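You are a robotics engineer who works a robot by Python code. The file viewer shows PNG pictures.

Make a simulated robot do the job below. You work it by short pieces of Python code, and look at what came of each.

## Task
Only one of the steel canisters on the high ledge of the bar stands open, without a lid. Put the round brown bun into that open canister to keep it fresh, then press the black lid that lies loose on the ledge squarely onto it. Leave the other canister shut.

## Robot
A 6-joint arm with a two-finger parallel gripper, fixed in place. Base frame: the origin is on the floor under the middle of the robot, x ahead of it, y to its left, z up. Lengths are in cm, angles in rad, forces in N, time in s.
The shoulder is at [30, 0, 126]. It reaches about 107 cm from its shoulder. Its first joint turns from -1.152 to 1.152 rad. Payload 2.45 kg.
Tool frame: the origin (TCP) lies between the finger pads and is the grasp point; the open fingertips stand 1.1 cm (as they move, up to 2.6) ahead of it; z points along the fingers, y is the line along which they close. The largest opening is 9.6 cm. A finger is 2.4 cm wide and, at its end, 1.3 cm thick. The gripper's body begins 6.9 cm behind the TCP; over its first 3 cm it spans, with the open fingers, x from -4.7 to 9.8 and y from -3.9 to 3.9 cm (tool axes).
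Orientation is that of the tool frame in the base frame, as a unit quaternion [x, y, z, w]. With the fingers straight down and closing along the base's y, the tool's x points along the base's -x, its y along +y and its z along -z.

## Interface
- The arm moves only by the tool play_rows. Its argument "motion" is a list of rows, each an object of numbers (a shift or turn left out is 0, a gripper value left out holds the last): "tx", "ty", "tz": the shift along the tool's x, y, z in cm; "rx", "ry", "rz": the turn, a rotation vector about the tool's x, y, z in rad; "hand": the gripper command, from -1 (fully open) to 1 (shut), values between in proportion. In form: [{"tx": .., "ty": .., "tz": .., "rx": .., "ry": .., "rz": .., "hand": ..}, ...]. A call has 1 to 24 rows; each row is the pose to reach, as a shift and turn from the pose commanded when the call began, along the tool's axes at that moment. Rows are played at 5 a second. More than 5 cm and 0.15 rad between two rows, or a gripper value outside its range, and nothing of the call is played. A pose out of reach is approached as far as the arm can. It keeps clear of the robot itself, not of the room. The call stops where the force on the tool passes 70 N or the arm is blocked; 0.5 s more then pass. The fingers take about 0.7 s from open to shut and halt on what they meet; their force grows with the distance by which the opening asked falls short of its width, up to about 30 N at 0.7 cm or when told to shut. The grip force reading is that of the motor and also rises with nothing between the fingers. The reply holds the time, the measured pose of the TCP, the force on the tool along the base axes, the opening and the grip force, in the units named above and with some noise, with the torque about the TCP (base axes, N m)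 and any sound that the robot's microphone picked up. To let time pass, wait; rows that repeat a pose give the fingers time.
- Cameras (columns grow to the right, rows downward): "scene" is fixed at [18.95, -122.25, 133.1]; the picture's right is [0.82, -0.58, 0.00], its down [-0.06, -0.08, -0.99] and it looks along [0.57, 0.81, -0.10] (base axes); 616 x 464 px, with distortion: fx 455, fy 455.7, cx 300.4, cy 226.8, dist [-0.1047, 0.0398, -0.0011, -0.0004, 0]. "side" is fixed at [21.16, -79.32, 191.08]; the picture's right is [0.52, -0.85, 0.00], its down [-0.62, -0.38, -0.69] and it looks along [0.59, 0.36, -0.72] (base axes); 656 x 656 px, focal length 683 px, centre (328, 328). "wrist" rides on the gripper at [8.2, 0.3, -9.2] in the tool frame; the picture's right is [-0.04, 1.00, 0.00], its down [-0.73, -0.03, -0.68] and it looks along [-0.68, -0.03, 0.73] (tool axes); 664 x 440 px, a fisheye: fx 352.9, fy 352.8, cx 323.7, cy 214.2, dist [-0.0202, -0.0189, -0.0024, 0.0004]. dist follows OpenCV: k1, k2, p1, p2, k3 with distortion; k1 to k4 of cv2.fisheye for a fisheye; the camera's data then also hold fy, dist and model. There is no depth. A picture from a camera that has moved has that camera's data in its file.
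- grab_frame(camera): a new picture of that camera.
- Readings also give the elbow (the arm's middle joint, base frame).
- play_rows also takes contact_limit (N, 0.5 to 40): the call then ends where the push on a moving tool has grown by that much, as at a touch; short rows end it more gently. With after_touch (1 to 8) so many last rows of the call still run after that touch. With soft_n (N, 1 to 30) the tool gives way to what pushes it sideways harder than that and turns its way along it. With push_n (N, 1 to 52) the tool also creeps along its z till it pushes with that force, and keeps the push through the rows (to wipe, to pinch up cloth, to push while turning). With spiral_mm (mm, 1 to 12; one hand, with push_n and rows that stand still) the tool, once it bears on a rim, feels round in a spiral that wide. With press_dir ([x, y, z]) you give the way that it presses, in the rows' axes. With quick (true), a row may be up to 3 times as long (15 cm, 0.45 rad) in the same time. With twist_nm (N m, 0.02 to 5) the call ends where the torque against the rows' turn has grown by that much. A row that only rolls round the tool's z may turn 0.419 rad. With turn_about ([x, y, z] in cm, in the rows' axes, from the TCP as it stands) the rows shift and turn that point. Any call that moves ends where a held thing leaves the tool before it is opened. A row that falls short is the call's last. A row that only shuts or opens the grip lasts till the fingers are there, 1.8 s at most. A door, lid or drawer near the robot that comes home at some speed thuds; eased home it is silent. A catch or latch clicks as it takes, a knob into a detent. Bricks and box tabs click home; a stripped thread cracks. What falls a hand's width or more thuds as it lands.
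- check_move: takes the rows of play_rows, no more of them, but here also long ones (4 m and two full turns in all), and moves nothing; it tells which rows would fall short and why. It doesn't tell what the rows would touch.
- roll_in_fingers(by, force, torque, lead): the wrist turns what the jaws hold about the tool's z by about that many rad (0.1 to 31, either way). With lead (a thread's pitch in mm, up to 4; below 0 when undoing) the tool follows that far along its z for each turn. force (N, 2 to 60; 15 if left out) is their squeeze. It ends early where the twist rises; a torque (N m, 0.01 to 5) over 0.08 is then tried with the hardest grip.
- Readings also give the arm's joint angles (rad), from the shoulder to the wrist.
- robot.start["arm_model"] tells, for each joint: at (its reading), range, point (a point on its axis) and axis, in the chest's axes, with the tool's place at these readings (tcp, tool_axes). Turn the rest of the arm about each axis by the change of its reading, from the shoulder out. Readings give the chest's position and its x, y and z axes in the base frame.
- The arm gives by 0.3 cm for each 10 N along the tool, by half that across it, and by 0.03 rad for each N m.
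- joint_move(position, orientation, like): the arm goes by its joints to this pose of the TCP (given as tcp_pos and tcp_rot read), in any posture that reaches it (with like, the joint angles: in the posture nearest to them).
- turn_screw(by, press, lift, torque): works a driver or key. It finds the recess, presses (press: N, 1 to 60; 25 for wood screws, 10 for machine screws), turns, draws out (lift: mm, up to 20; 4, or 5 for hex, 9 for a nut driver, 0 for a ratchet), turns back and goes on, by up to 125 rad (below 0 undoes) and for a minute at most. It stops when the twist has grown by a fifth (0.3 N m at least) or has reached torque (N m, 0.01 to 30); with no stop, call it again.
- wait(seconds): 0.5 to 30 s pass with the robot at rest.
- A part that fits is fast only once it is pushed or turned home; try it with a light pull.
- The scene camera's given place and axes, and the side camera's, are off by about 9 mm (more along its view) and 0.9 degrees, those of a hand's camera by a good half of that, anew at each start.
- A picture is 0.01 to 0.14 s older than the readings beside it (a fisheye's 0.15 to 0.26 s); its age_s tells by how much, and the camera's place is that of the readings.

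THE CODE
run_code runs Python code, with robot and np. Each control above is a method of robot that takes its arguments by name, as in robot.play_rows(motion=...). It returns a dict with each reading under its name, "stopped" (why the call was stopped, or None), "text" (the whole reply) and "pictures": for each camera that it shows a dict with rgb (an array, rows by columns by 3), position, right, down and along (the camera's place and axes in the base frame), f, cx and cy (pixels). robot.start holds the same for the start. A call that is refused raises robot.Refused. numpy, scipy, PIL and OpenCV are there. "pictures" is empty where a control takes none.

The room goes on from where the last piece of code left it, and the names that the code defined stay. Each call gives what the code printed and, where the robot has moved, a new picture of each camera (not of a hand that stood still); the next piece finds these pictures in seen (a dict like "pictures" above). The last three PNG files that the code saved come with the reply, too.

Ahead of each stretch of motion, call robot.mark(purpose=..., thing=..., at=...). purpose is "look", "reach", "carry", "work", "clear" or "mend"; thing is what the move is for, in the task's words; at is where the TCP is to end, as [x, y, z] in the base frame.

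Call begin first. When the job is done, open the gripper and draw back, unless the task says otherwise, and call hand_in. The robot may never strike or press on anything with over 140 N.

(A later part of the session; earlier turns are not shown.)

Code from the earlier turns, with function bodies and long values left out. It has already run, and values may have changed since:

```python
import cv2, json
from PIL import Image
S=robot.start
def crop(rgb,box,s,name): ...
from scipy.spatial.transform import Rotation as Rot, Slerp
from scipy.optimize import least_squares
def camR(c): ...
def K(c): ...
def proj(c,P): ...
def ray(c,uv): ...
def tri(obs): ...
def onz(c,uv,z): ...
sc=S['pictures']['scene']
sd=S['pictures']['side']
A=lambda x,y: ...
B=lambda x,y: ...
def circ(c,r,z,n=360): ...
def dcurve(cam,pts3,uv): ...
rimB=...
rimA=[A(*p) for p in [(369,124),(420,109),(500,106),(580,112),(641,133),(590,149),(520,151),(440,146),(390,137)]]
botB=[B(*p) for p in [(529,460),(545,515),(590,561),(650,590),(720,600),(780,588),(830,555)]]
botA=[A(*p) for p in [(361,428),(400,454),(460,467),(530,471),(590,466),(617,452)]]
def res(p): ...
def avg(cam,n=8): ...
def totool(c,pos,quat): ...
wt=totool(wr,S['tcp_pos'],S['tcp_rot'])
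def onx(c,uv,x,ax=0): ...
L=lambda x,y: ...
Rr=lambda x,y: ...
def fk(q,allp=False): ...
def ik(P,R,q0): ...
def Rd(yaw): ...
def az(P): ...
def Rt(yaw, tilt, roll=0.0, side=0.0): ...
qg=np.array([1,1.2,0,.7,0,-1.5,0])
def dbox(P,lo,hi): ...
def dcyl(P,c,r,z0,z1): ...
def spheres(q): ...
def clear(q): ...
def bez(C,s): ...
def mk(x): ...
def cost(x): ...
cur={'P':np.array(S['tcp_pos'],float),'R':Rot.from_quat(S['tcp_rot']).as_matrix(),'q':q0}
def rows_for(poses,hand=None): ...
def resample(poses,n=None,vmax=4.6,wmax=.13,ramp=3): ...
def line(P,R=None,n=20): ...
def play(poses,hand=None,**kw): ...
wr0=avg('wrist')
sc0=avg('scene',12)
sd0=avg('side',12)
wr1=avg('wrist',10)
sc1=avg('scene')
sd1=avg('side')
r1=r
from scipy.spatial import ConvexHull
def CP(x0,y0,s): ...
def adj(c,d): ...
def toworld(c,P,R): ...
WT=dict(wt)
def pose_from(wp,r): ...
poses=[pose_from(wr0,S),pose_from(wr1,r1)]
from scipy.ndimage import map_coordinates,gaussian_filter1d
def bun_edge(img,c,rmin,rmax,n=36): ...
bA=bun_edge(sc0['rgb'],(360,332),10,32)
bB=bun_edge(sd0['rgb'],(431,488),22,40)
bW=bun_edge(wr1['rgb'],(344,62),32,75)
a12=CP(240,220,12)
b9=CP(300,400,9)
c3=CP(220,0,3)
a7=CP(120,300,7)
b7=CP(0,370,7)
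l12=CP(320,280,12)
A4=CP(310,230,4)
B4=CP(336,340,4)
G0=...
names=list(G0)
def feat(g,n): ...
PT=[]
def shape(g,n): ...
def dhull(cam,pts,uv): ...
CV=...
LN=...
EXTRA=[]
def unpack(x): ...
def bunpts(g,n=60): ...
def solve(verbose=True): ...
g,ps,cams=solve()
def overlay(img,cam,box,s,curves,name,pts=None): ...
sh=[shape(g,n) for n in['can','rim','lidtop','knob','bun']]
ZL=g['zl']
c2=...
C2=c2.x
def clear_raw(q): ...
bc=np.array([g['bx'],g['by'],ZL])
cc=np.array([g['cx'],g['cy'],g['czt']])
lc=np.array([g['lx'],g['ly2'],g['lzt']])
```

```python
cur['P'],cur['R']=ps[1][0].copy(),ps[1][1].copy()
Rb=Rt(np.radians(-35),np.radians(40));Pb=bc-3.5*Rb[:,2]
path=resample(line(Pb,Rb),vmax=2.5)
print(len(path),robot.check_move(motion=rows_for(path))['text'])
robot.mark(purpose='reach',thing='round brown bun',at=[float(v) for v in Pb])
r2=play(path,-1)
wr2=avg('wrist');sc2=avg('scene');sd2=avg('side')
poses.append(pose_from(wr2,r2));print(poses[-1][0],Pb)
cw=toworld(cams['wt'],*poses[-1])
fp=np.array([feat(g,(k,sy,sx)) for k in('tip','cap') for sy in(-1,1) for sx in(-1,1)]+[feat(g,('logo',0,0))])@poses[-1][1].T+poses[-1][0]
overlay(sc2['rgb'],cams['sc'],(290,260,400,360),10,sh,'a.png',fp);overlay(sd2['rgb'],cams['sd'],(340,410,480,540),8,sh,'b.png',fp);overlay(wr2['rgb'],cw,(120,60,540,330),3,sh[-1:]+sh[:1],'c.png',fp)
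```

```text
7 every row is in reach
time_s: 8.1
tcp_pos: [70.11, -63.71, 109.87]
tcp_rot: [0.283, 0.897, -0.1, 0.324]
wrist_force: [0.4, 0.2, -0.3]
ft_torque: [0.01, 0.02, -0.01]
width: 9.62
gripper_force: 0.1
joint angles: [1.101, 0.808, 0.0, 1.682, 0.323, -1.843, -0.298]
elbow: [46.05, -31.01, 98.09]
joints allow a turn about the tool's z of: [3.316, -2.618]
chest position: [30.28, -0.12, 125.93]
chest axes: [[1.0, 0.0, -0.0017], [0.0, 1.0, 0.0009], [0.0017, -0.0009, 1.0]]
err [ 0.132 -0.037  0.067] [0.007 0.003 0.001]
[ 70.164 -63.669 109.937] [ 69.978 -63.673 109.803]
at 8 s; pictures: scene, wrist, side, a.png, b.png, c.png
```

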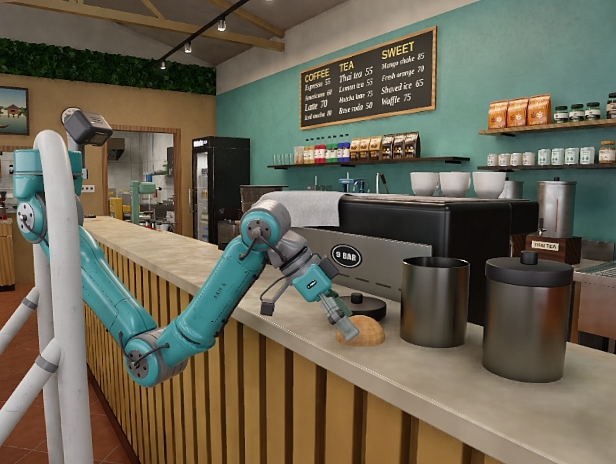

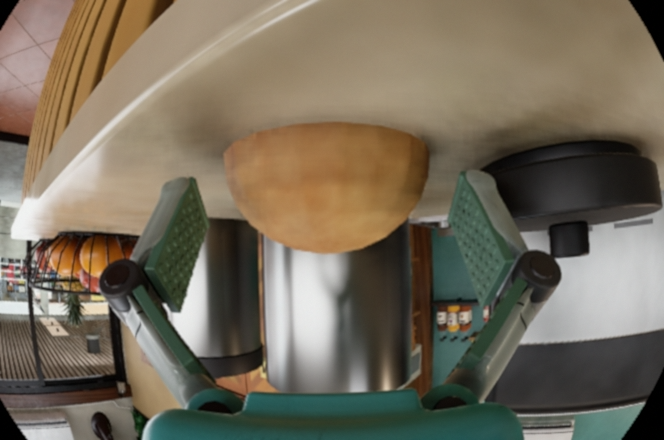

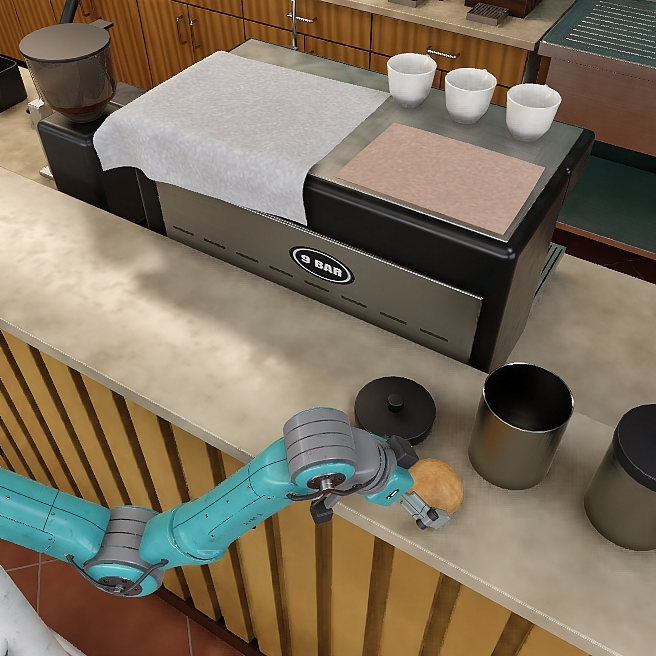

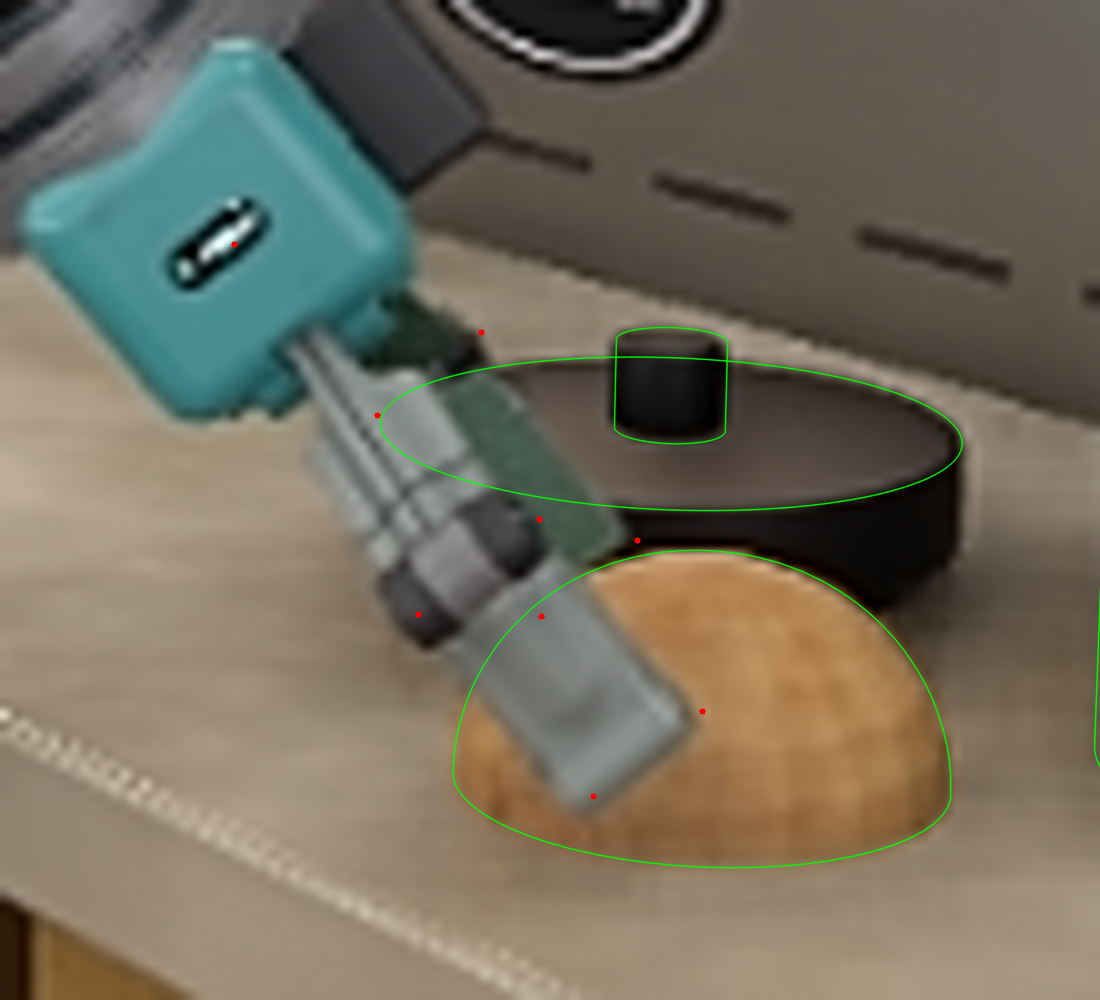

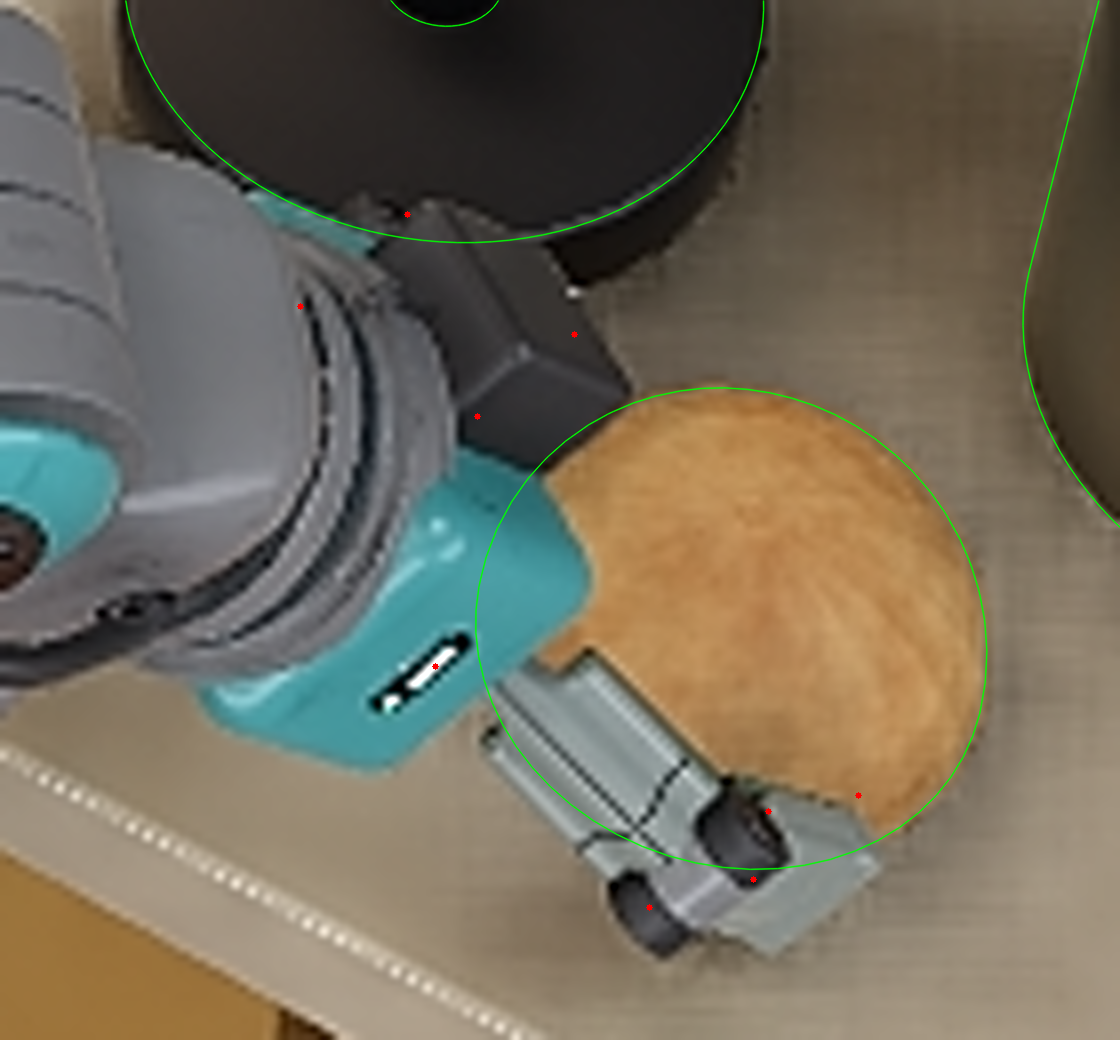

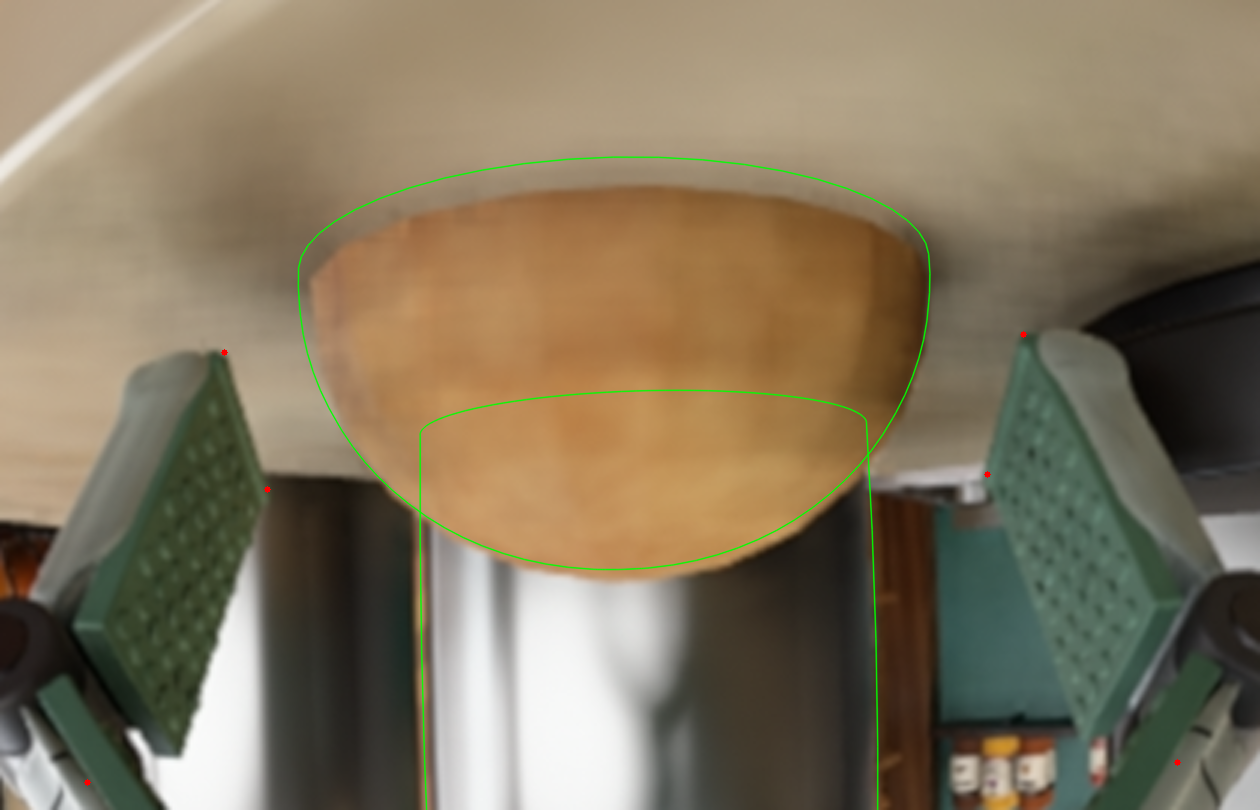

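```python
a10=CP(290,260,10);b8=CP(340,410,8);c3b=CP(120,60,3)
for n,p in [(('logo',0,0),(219,244)),(('tip',1,-1),(626,538)),(('cap',-1,0),(463,571))]: PT.append(('sc',2,n,a10(p)[0],.5))
for n,p in [(('logo',0,0),(422,673)),(('cap',-1,-1),(757,818)),(('tip',-1,-1),(846,802))]: PT.append(('sd',2,n,b8(p)[0],.6))
CV.append((2,'bun',c3b((310,287),(345,247),(420,215),(520,193),(650,186),(780,198),(870,222),(922,262),(924,330),(905,410),(865,478),(780,548),(700,574),(620,581),(520,564),(420,515),(350,430),(320,355)),1.2))
CV.append((2,'can',c3b((428,560),(433,790),(870,500),(876,790)),.8))
LN.append((2,'ex',c3b((0,170),(215,0)),3.))
def solve(verbose=True):
    mu=np.r_[np.zeros(18),[G0[n][0] for n in names],np.zeros(6*len(poses))]
    sg=np.r_[[.8]*3,[.011]*3,[.8]*3,[.011]*3,[.4]*3,[.007]*3,[G0[n][1] for n in names],np.tile([.15]*3+[.004]*3,len(poses))]
    def f(y,split=False):
        g,ps,cams=unpack(mu+y*sg);r=[y]
        for c,i,n,uv,s in PT:
            p=np.array(feat(g,n))
            if i is not None: p=ps[i][0]+ps[i][1]@p
            r.append((proj(cams[c],p)[0]-uv)/s)
        for c,n,uv,s in CV: r.append(dhull(cams[c],shape(g,n),uv)/s)
        for c,n,uv,s in LN:
            p=np.array([g[n],-60,g['zl']-(.1 if n=='ex' else 0)]);nn=np.cross(p-cams[c]['position'],[g['ea'],1,0]);nn/=np.linalg.norm(nn)
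            r.append(ray(cams[c],uv)@nn*cams[c]['f']/s)
        for fn in EXTRA: r.append(fn(g,ps,cams))
        return r if split else np.concatenate(r)
    o=least_squares(f,mu*0,max_nfev=8)
    o=least_squares(f,o.x,loss='soft_l1',f_scale=1.5,max_nfev=8)
    cov=np.linalg.inv(o.jac.T@o.jac);sdv=np.sqrt(np.diag(cov))*sg;x=mu+o.x*sg
    g,ps,cams=unpack(x)
    print('cams',x[:6],x[6:12],x[12:18]);print({n:(round(float(g[n]),2),round(float(sdv[18+i]),2)) for i,n in enumerate(names)})
    print('pose offs',x[18+len(names):].reshape(-1,6))
    if verbose:
        rr=f(o.x,True);print('pt rms',np.sqrt(np.mean(np.concatenate(rr[1:1+len(PT)])**2)),np.abs(np.concatenate(rr[1:1+len(PT)])).max())
        for d,v in zip(CV+LN+[('x','x')]*len(EXTRA),rr[1+len(PT):]): print(d[0],d[1],round(v.mean(),2),round(v.std(),2),end=' | ')
    return g,ps,cams
g,ps,cams=solve()
bc=np.array([g['bx'],g['by'],g['zl']]);print('\nbun in tool',ps[2][1].T@(bc-ps[2][0]))
sh=[shape(g,n) for n in['can','rim','lidtop','knob','bun']]
overlay(wr2['rgb'],cams[2],(200,100,664,400),3,sh,'a.png')
im=(255*(wr2['rgb']/255.)**.6).astype(np.uint8);crop(im,(470,120,664,270),6,'b.png')
```

```text
cams [ 0.669  0.306  1.102 -0.002 -0.009  0.01 ] [ 1.335  0.723 -1.418  0.003 -0.005 -0.   ] [-0.011 -0.172  0.322  0.003  0.004 -0.01 ]
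{'a': (1.15, 0.02), 'zt': (0.93, 0.1), 'zb': (-3.3, 0.11), 'kx': (1.29, 0.05), 'ky': (6.03, 0.04), 'kz': (-3.7, 0.11), 'ly': (-3.64, 0.08), 'lz': (-9.81, 0.13), 'cx': (82.71, 0.18), 'cy': (-71.96, 0.14), 'cr': (5.72, 0.03), 'czt': (120.64, 0.14), 'zl': (107.2, 0.14), 'lx': (79.86, 0.15), 'ly2': (-55.07, 0.12), 'lr': (5.88, 0.03), 'lzt': (110.04, 0.14), 'lzb': (108.11, 0.14), 'kr': (1.11, 0.03), 'kzt': (111.86, 0.14), 'bx': (71.88, 0.14), 'by': (-64.98, 0.12), 'br': (4.33, 0.03), 'bh': (3.87, 0.05), 'bn': (1.84, 0.15), 'bm': (2.23, 0.2), 'ex': (63.57, 0.14), 'ex2': (95.31, 0.25), 'ea': (-0.0, 0.0)}
pose offs [[ 0.064 -0.108  0.045  0.     0.     0.001]
 [ 0.043 -0.013  0.032 -0.002 -0.002  0.001]
 [-0.214  0.082 -0.085 -0.001  0.005 -0.001]]
pt rms 1.1735642426760944 4.511870286958508
sd rim 0.28 0.6 | sc rim 0.17 0.51 | sd can 0.27 0.96 | sc can -0.23 0.41 | 1 can -0.03 0.29 | 1 lidtop 0.0 1.1 | 1 lidbot -0.68 1.18 | 1 knob -0.54 1.42 | sd lidtop 0.23 0.28 | sd lidbot 0.52 0.22 | sd knob -0.08 0.38 | sc lidtop -0.08 0.33 | sc lidbot -0.04 0.0 | sc knob 0.18 0.47 | sc bun -0.09 0.48 | sd bun 0.11 0.18 | 1 bun 0.19 0.2 | 2 bun -0.27 0.57 | 2 can -0.58 0.16 | sd ex 0.23 0.44 | sc ex 0.22 0.82 | 1 ex -0.24 0.58 | sd ex2 0.22 0.97 | 1 ex2 -0.32 0.45 | sc ex2 -0.3 0.15 | 2 ex -0.41 0.3 | 
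bun in tool [-0.147 -0.035  3.561]
at 8 s; pictures: a.png, b.png
```

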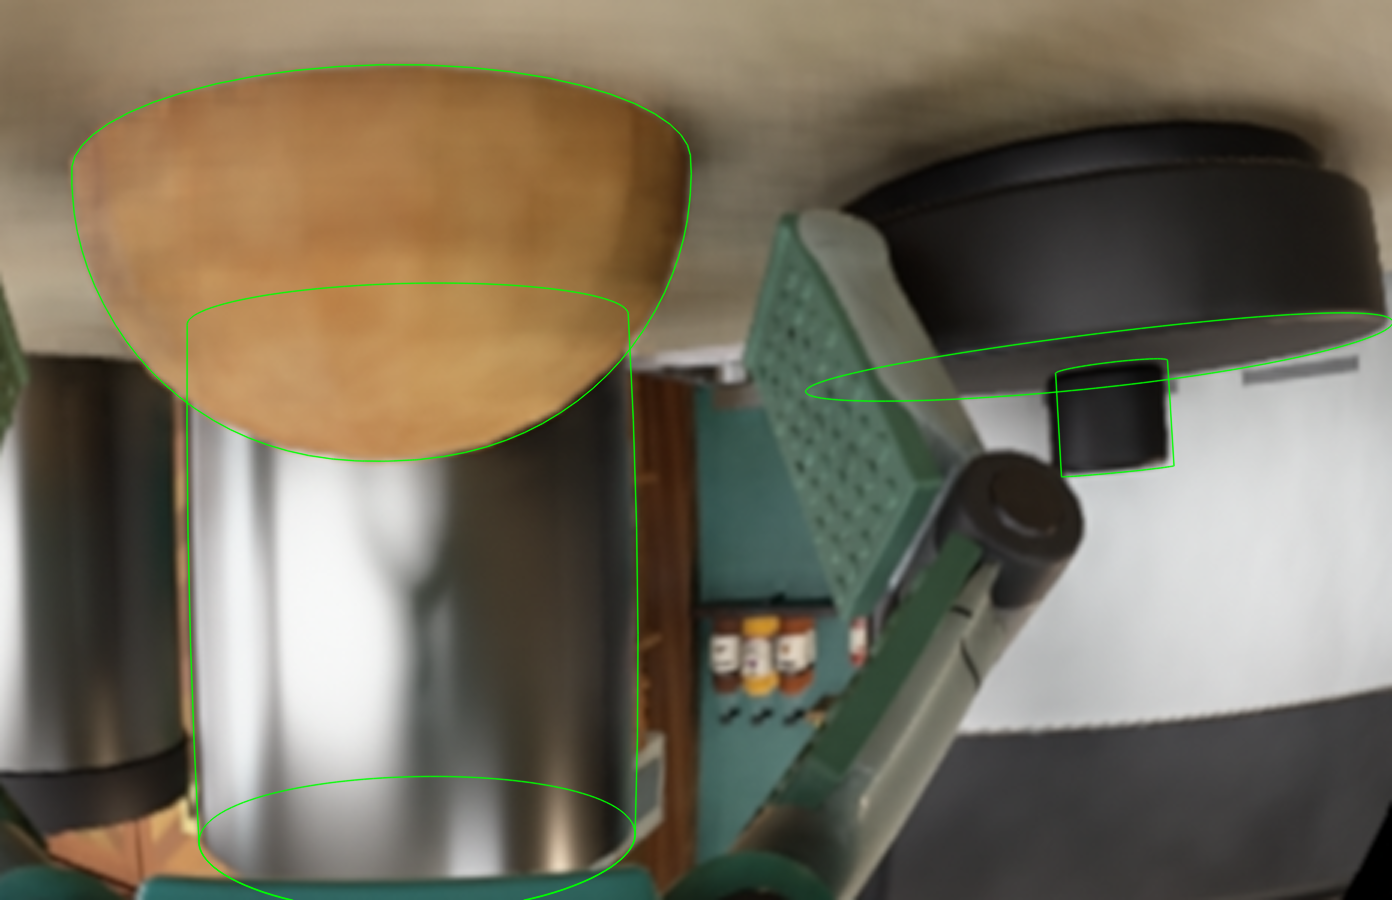

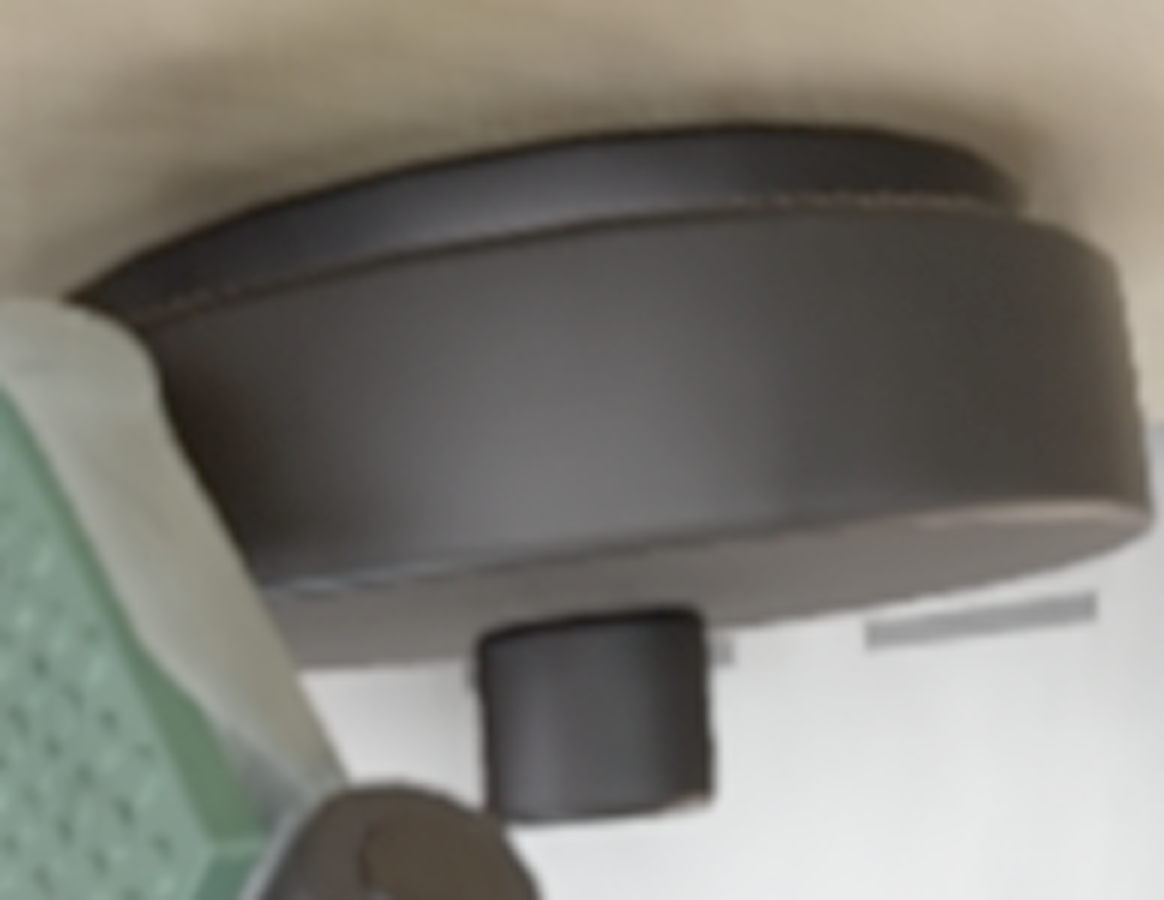

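```python
H=lambda w:1-2*w/9.6
robot.mark(purpose='reach',thing='round brown bun',at=[float(v) for v in Pb])
r3=play([(cur['P'],cur['R'])],H(7.45))
wr3=avg('wrist');sc3=avg('scene')
overlay(wr3['rgb'],cams[2],(120,60,540,330),3,sh[-1:],'a.png');overlay(sc3['rgb'],cams['sc'],(290,260,400,360),10,sh[-1:],'b.png')
```

```text
time_s: 8.9
tcp_pos: [69.98, -63.73, 109.71]
tcp_rot: [0.282, 0.898, -0.1, 0.324]
wrist_force: [-0.4, 0.4, 0.2]
mean force: [0.29, -0.17, -0.08]
ft_torque: [0.02, 0.0, -0.02]
width: 7.48
gripper_force: 0.0
joint angles: [1.101, 0.806, 0.0, 1.682, 0.323, -1.845, -0.3]
elbow: [45.87, -31.18, 98.18]
joints allow a turn about the tool's z of: [3.316, -2.618]
chest position: [30.28, -0.12, 125.93]
chest axes: [[1.0, 0.0, -0.0017], [0.0, 1.0, 0.0009], [0.0017, -0.0009, 1.0]]
err [ 0.002 -0.057 -0.093] [0.006 0.004 0.003]
at 9 s; pictures: scene, wrist, side, a.png, b.png
```

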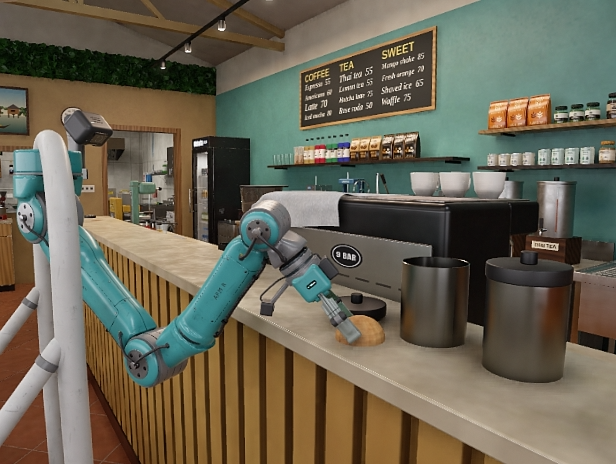

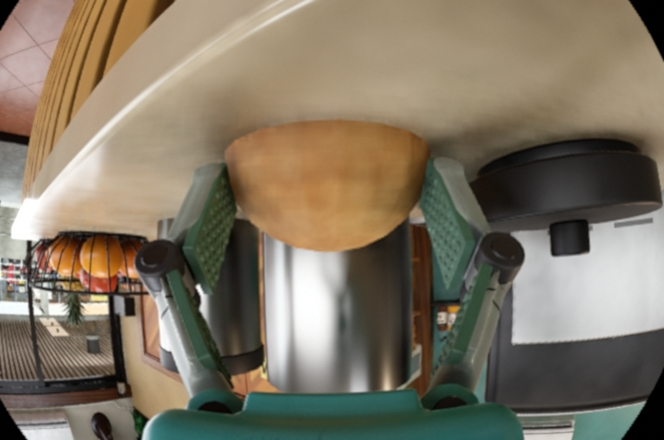

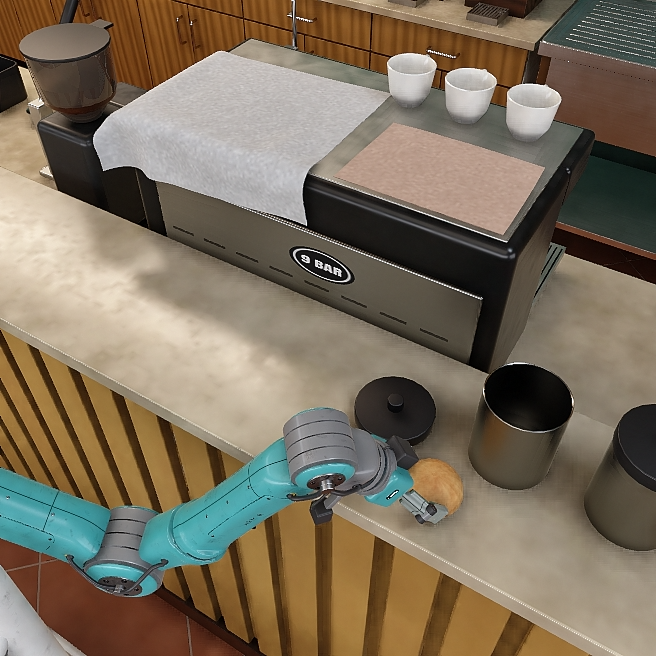

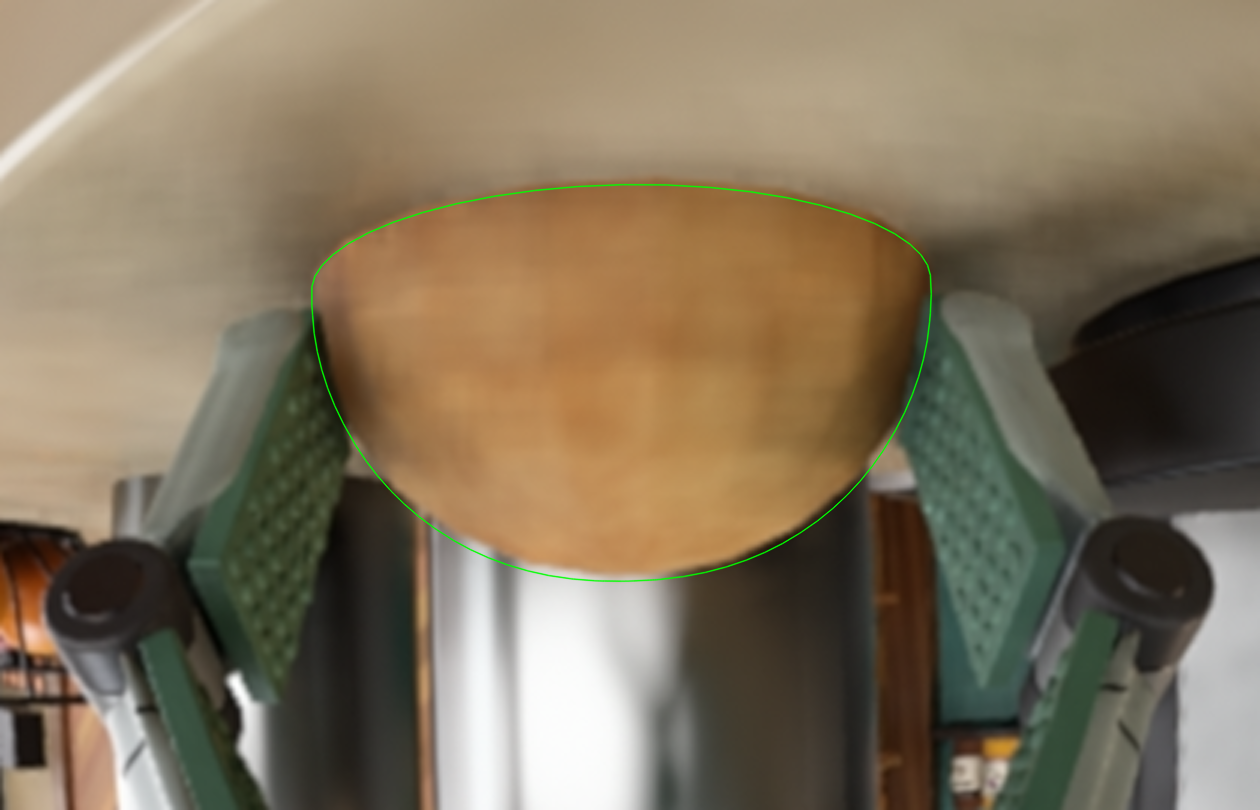

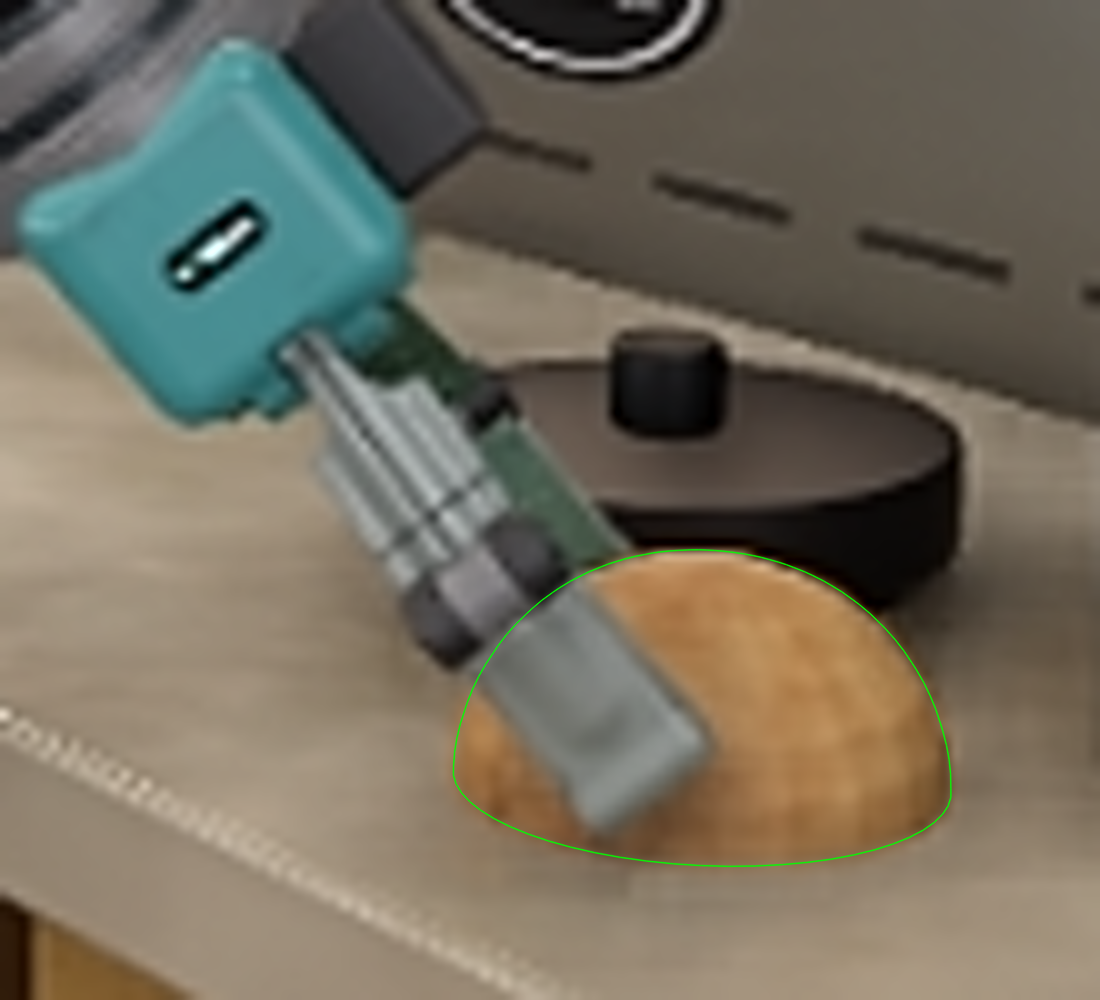

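```python
cw=cams['wt']
print('caps',onx(cw,c3b((101,585),(1155,560)),g['kx']))
print('tips',onx(cw,c3b((314,311),(928,293)),g['a']))
print('backs',onx(cw,c3b((218,565),(1038,543)),g['a']))
print('open: caps',onx(cw,[L(148,497),Rr(570,463)],g['kx']),'tips',onx(cw,[L(458,108),Rr(243,88)],g['a']),'backs',onx(cw,[L(298,478),Rr(420,450)],g['a']))
```

```text
caps [[ 1.293 -4.995 -2.907]
 [ 1.293  5.033 -2.86 ]]
tips [[ 1.154 -3.832  1.743]
 [ 1.154  3.802  1.82 ]]
backs [[ 1.154 -3.877 -2.506]
 [ 1.154  3.936 -2.439]]
open: caps [[ 1.293 -6.015 -3.677]
 [ 1.293  6.029 -3.669]] tips [[ 1.154 -4.838  0.987]
 [ 1.154  4.786  0.914]] backs [[ 1.154 -4.878 -3.327]
 [ 1.154  4.91  -3.323]]
at 9 s; pictures: none, as the robot has not moved
```

```python
r3=play([(cur['P'],cur['R'])],H(6.95))
wr3=avg('wrist');sc3=avg('scene')
overlay(wr3['rgb'],cams[2],(120,60,540,330),3,sh[-1:],'a.png');overlay(sc3['rgb'],cams['sc'],(290,260,400,360),10,sh[-1:],'b.png')
```

```text
time_s: 9.7
tcp_pos: [70.01, -63.77, 109.75]
tcp_rot: [0.282, 0.898, -0.1, 0.324]
wrist_force: [-0.8, 0.2, 0.2]
mean force: [0.02, 0.05, -0.01]
ft_torque: [0.02, 0.01, 0.02]
width: 7.02
gripper_force: 0.7
joint angles: [1.101, 0.81, 0.0, 1.679, 0.323, -1.845, -0.3]
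elbow: [45.63, -31.26, 98.22]
joints allow a turn about the tool's z of: [3.316, -2.618]
chest position: [30.28, -0.11, 125.93]
chest axes: [[1.0, 0.0, -0.0017], [0.0, 1.0, 0.0009], [0.0017, -0.0009, 1.0]]
err [ 0.032 -0.097 -0.053] [0.006 0.004 0.003]
at 10 s; pictures: scene, wrist, side, a.png, b.png
```

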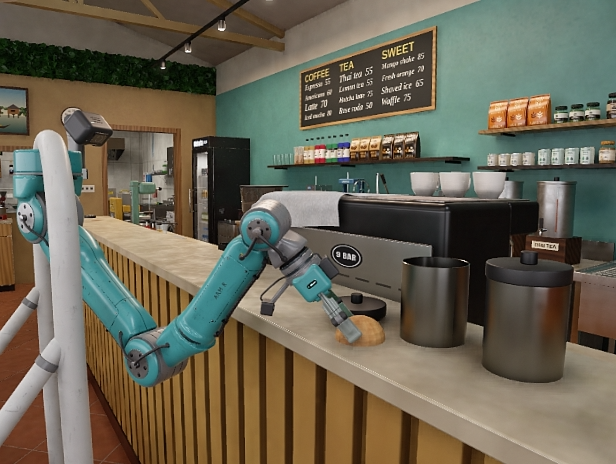

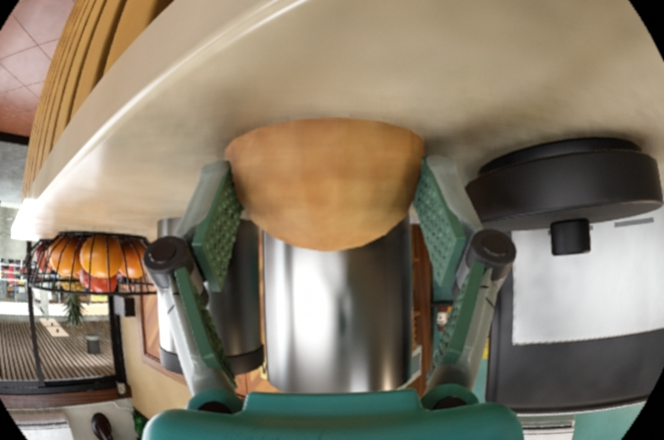

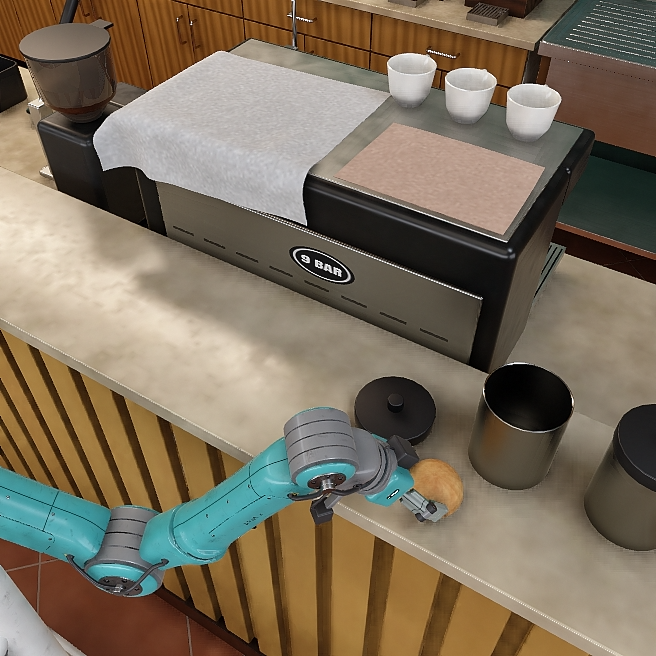

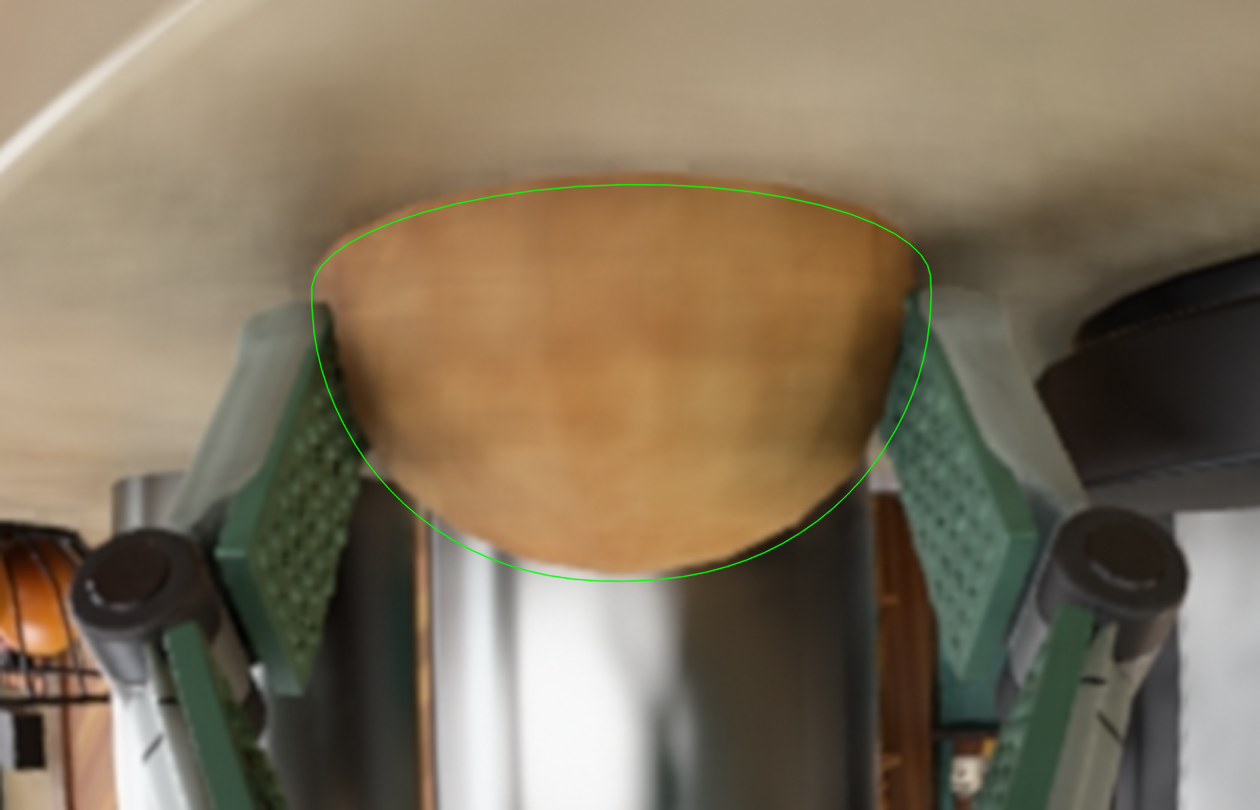

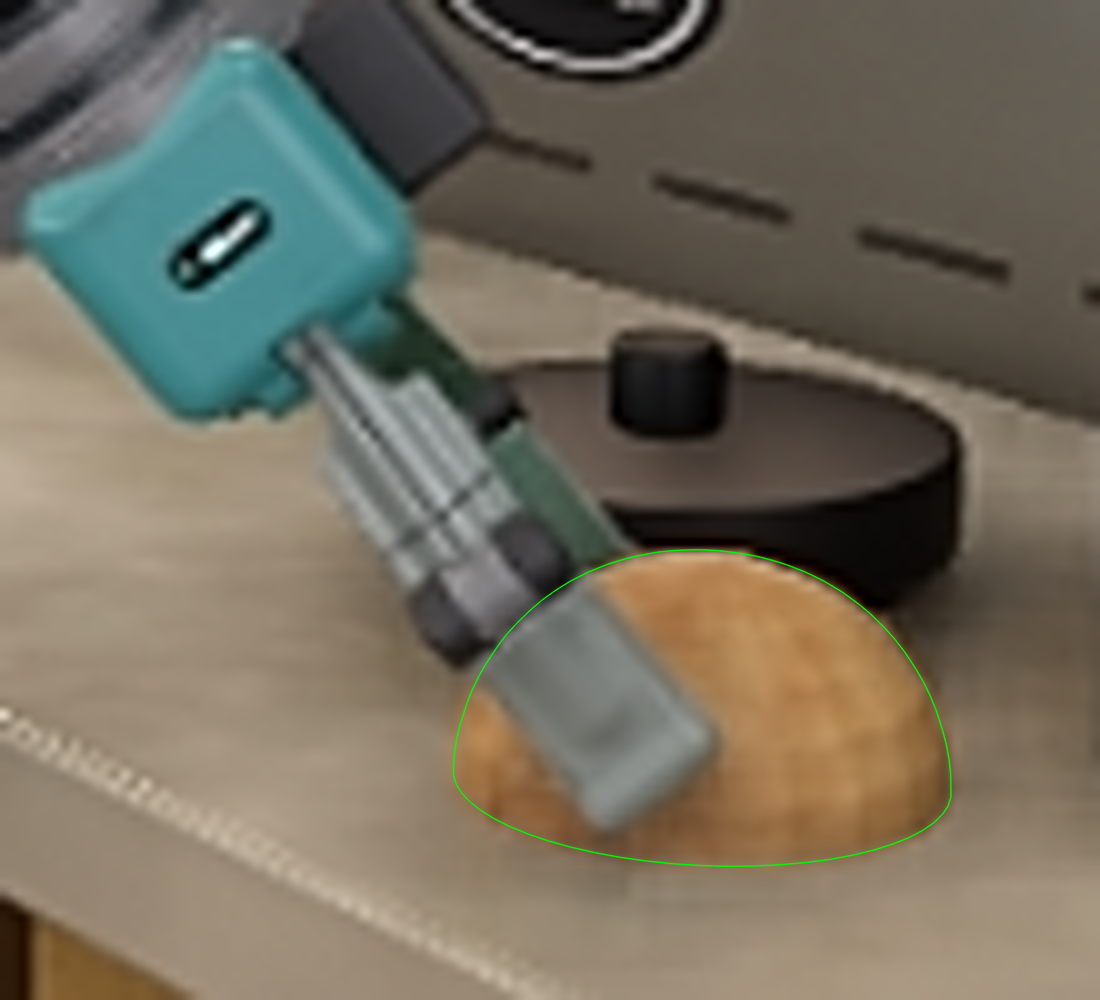

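```python
sd3=avg('side')
def big(rgb,box,s):
    x0,y0,x1,y1=box;return cv2.resize(rgb[y0:y1,x0:x1],None,fx=s,fy=s,interpolation=cv2.INTER_CUBIC)
Image.fromarray(np.vstack([big(w['rgb'],(200,110,460,265),4) for w in(wr2,wr3)])).save('a.png')
Image.fromarray(np.hstack([big(w['rgb'],(390,450,475,535),8) for w in(sd2,sd3)])).save('b.png')
Image.fromarray(np.hstack([big(np.clip(128+3*(a['rgb'].astype(int)-b['rgb']),0,255).astype(np.uint8),bx,8) for a,b,bx in((sd3,sd2,(390,450,475,535)),(sc3,sc2,(315,280,400,365)))])).save('c.png')
```

```text
at 10 s; pictures: a.png, b.png, c.png
```

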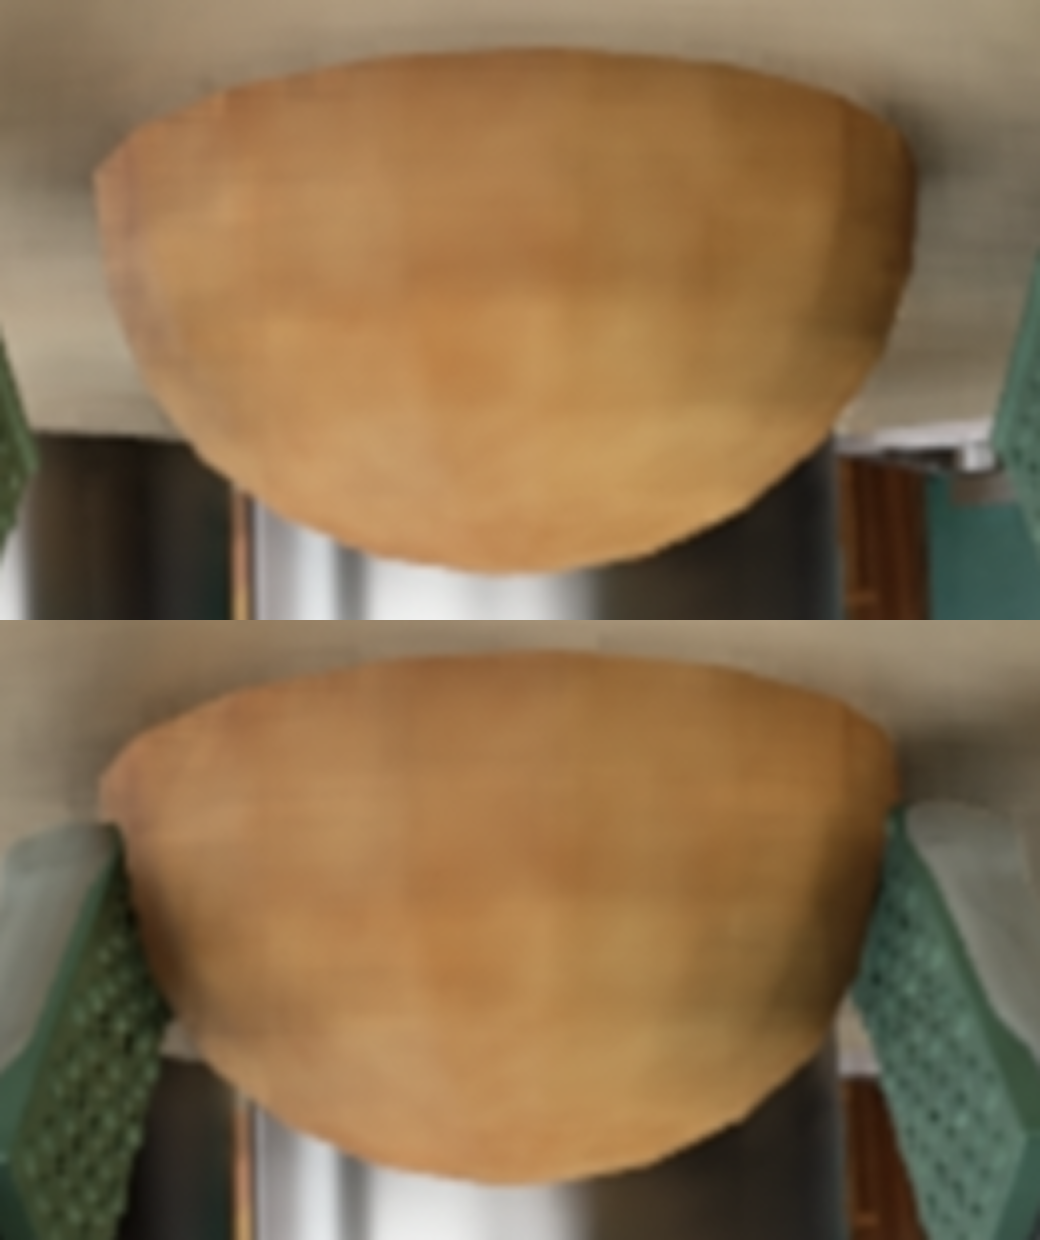

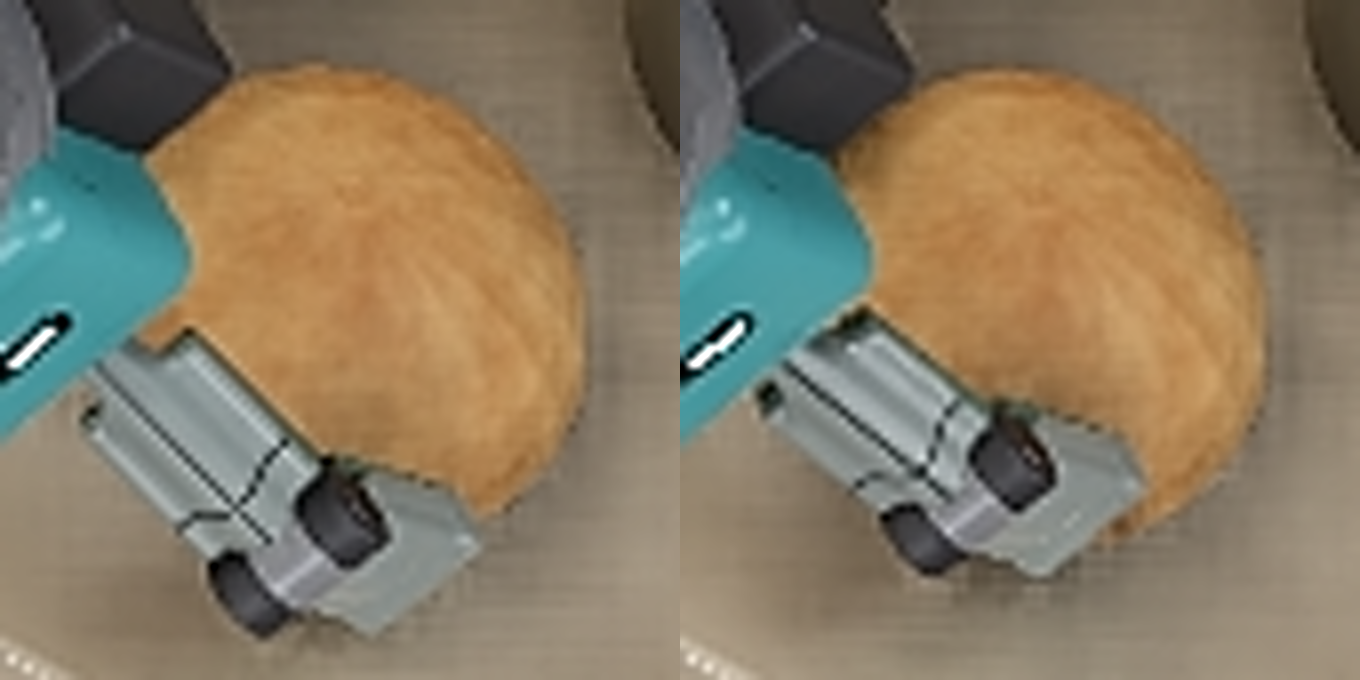

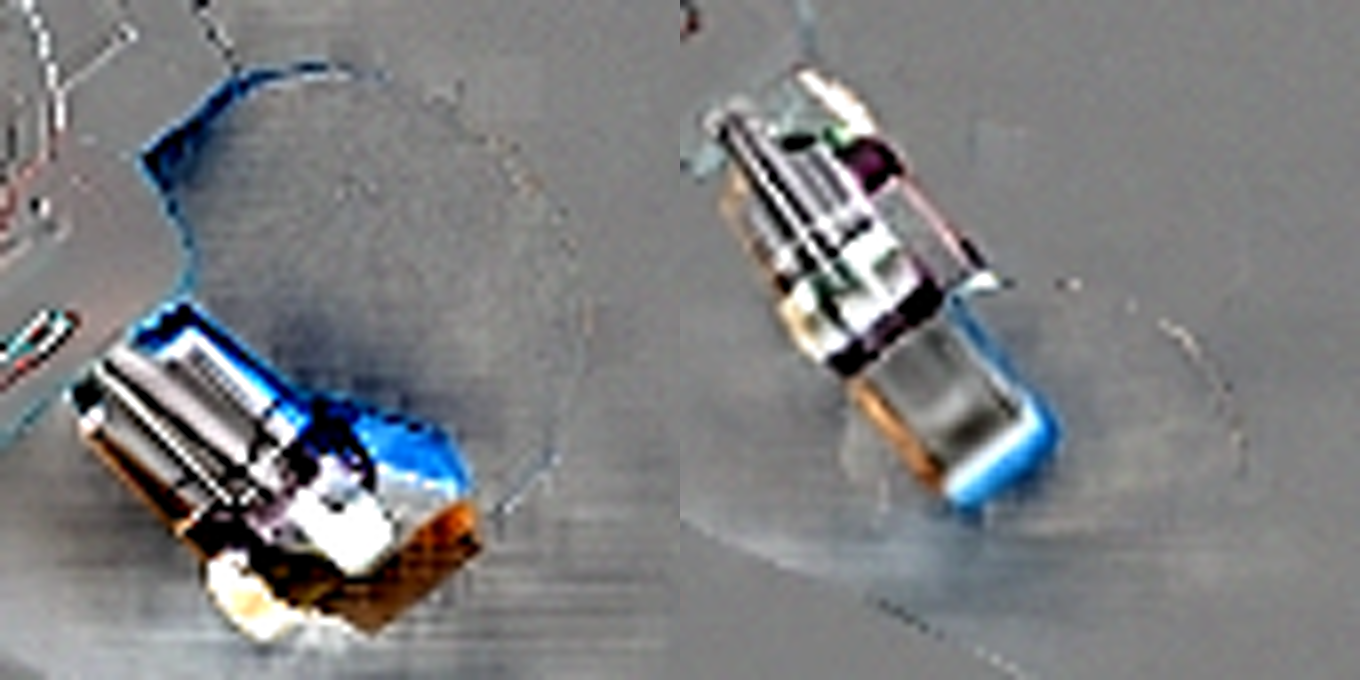

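```python
r3=play([(cur['P'],cur['R'])],H(6.15))
wr3=avg('wrist');sc3=avg('scene')
overlay(wr3['rgb'],cams[2],(120,60,540,330),3,sh[-1:],'a.png');overlay(sc3['rgb'],cams['sc'],(290,260,400,360),10,sh[-1:],'b.png')
```

```text
time_s: 10.5
tcp_pos: [70.03, -63.73, 109.74]
tcp_rot: [0.282, 0.897, -0.1, 0.325]
wrist_force: [-1.1, -0.4, 0.7]
mean force: [-0.1, -0.17, 0.18]
ft_torque: [0.02, 0.03, -0.01]
width: 6.03
gripper_force: 0.5
joint angles: [1.101, 0.806, 0.0, 1.682, 0.325, -1.841, -0.298]
elbow: [45.88, -31.33, 98.1]
joints allow a turn about the tool's z of: [3.316, -2.618]
chest position: [30.27, -0.11, 125.93]
chest axes: [[1.0, 0.0, -0.0017], [0.0, 1.0, 0.0009], [0.0017, -0.0009, 1.0]]
err [ 0.052 -0.057 -0.063] [0.006 0.001 0.003]
at 11 s; pictures: scene, wrist, side, a.png, b.png
```

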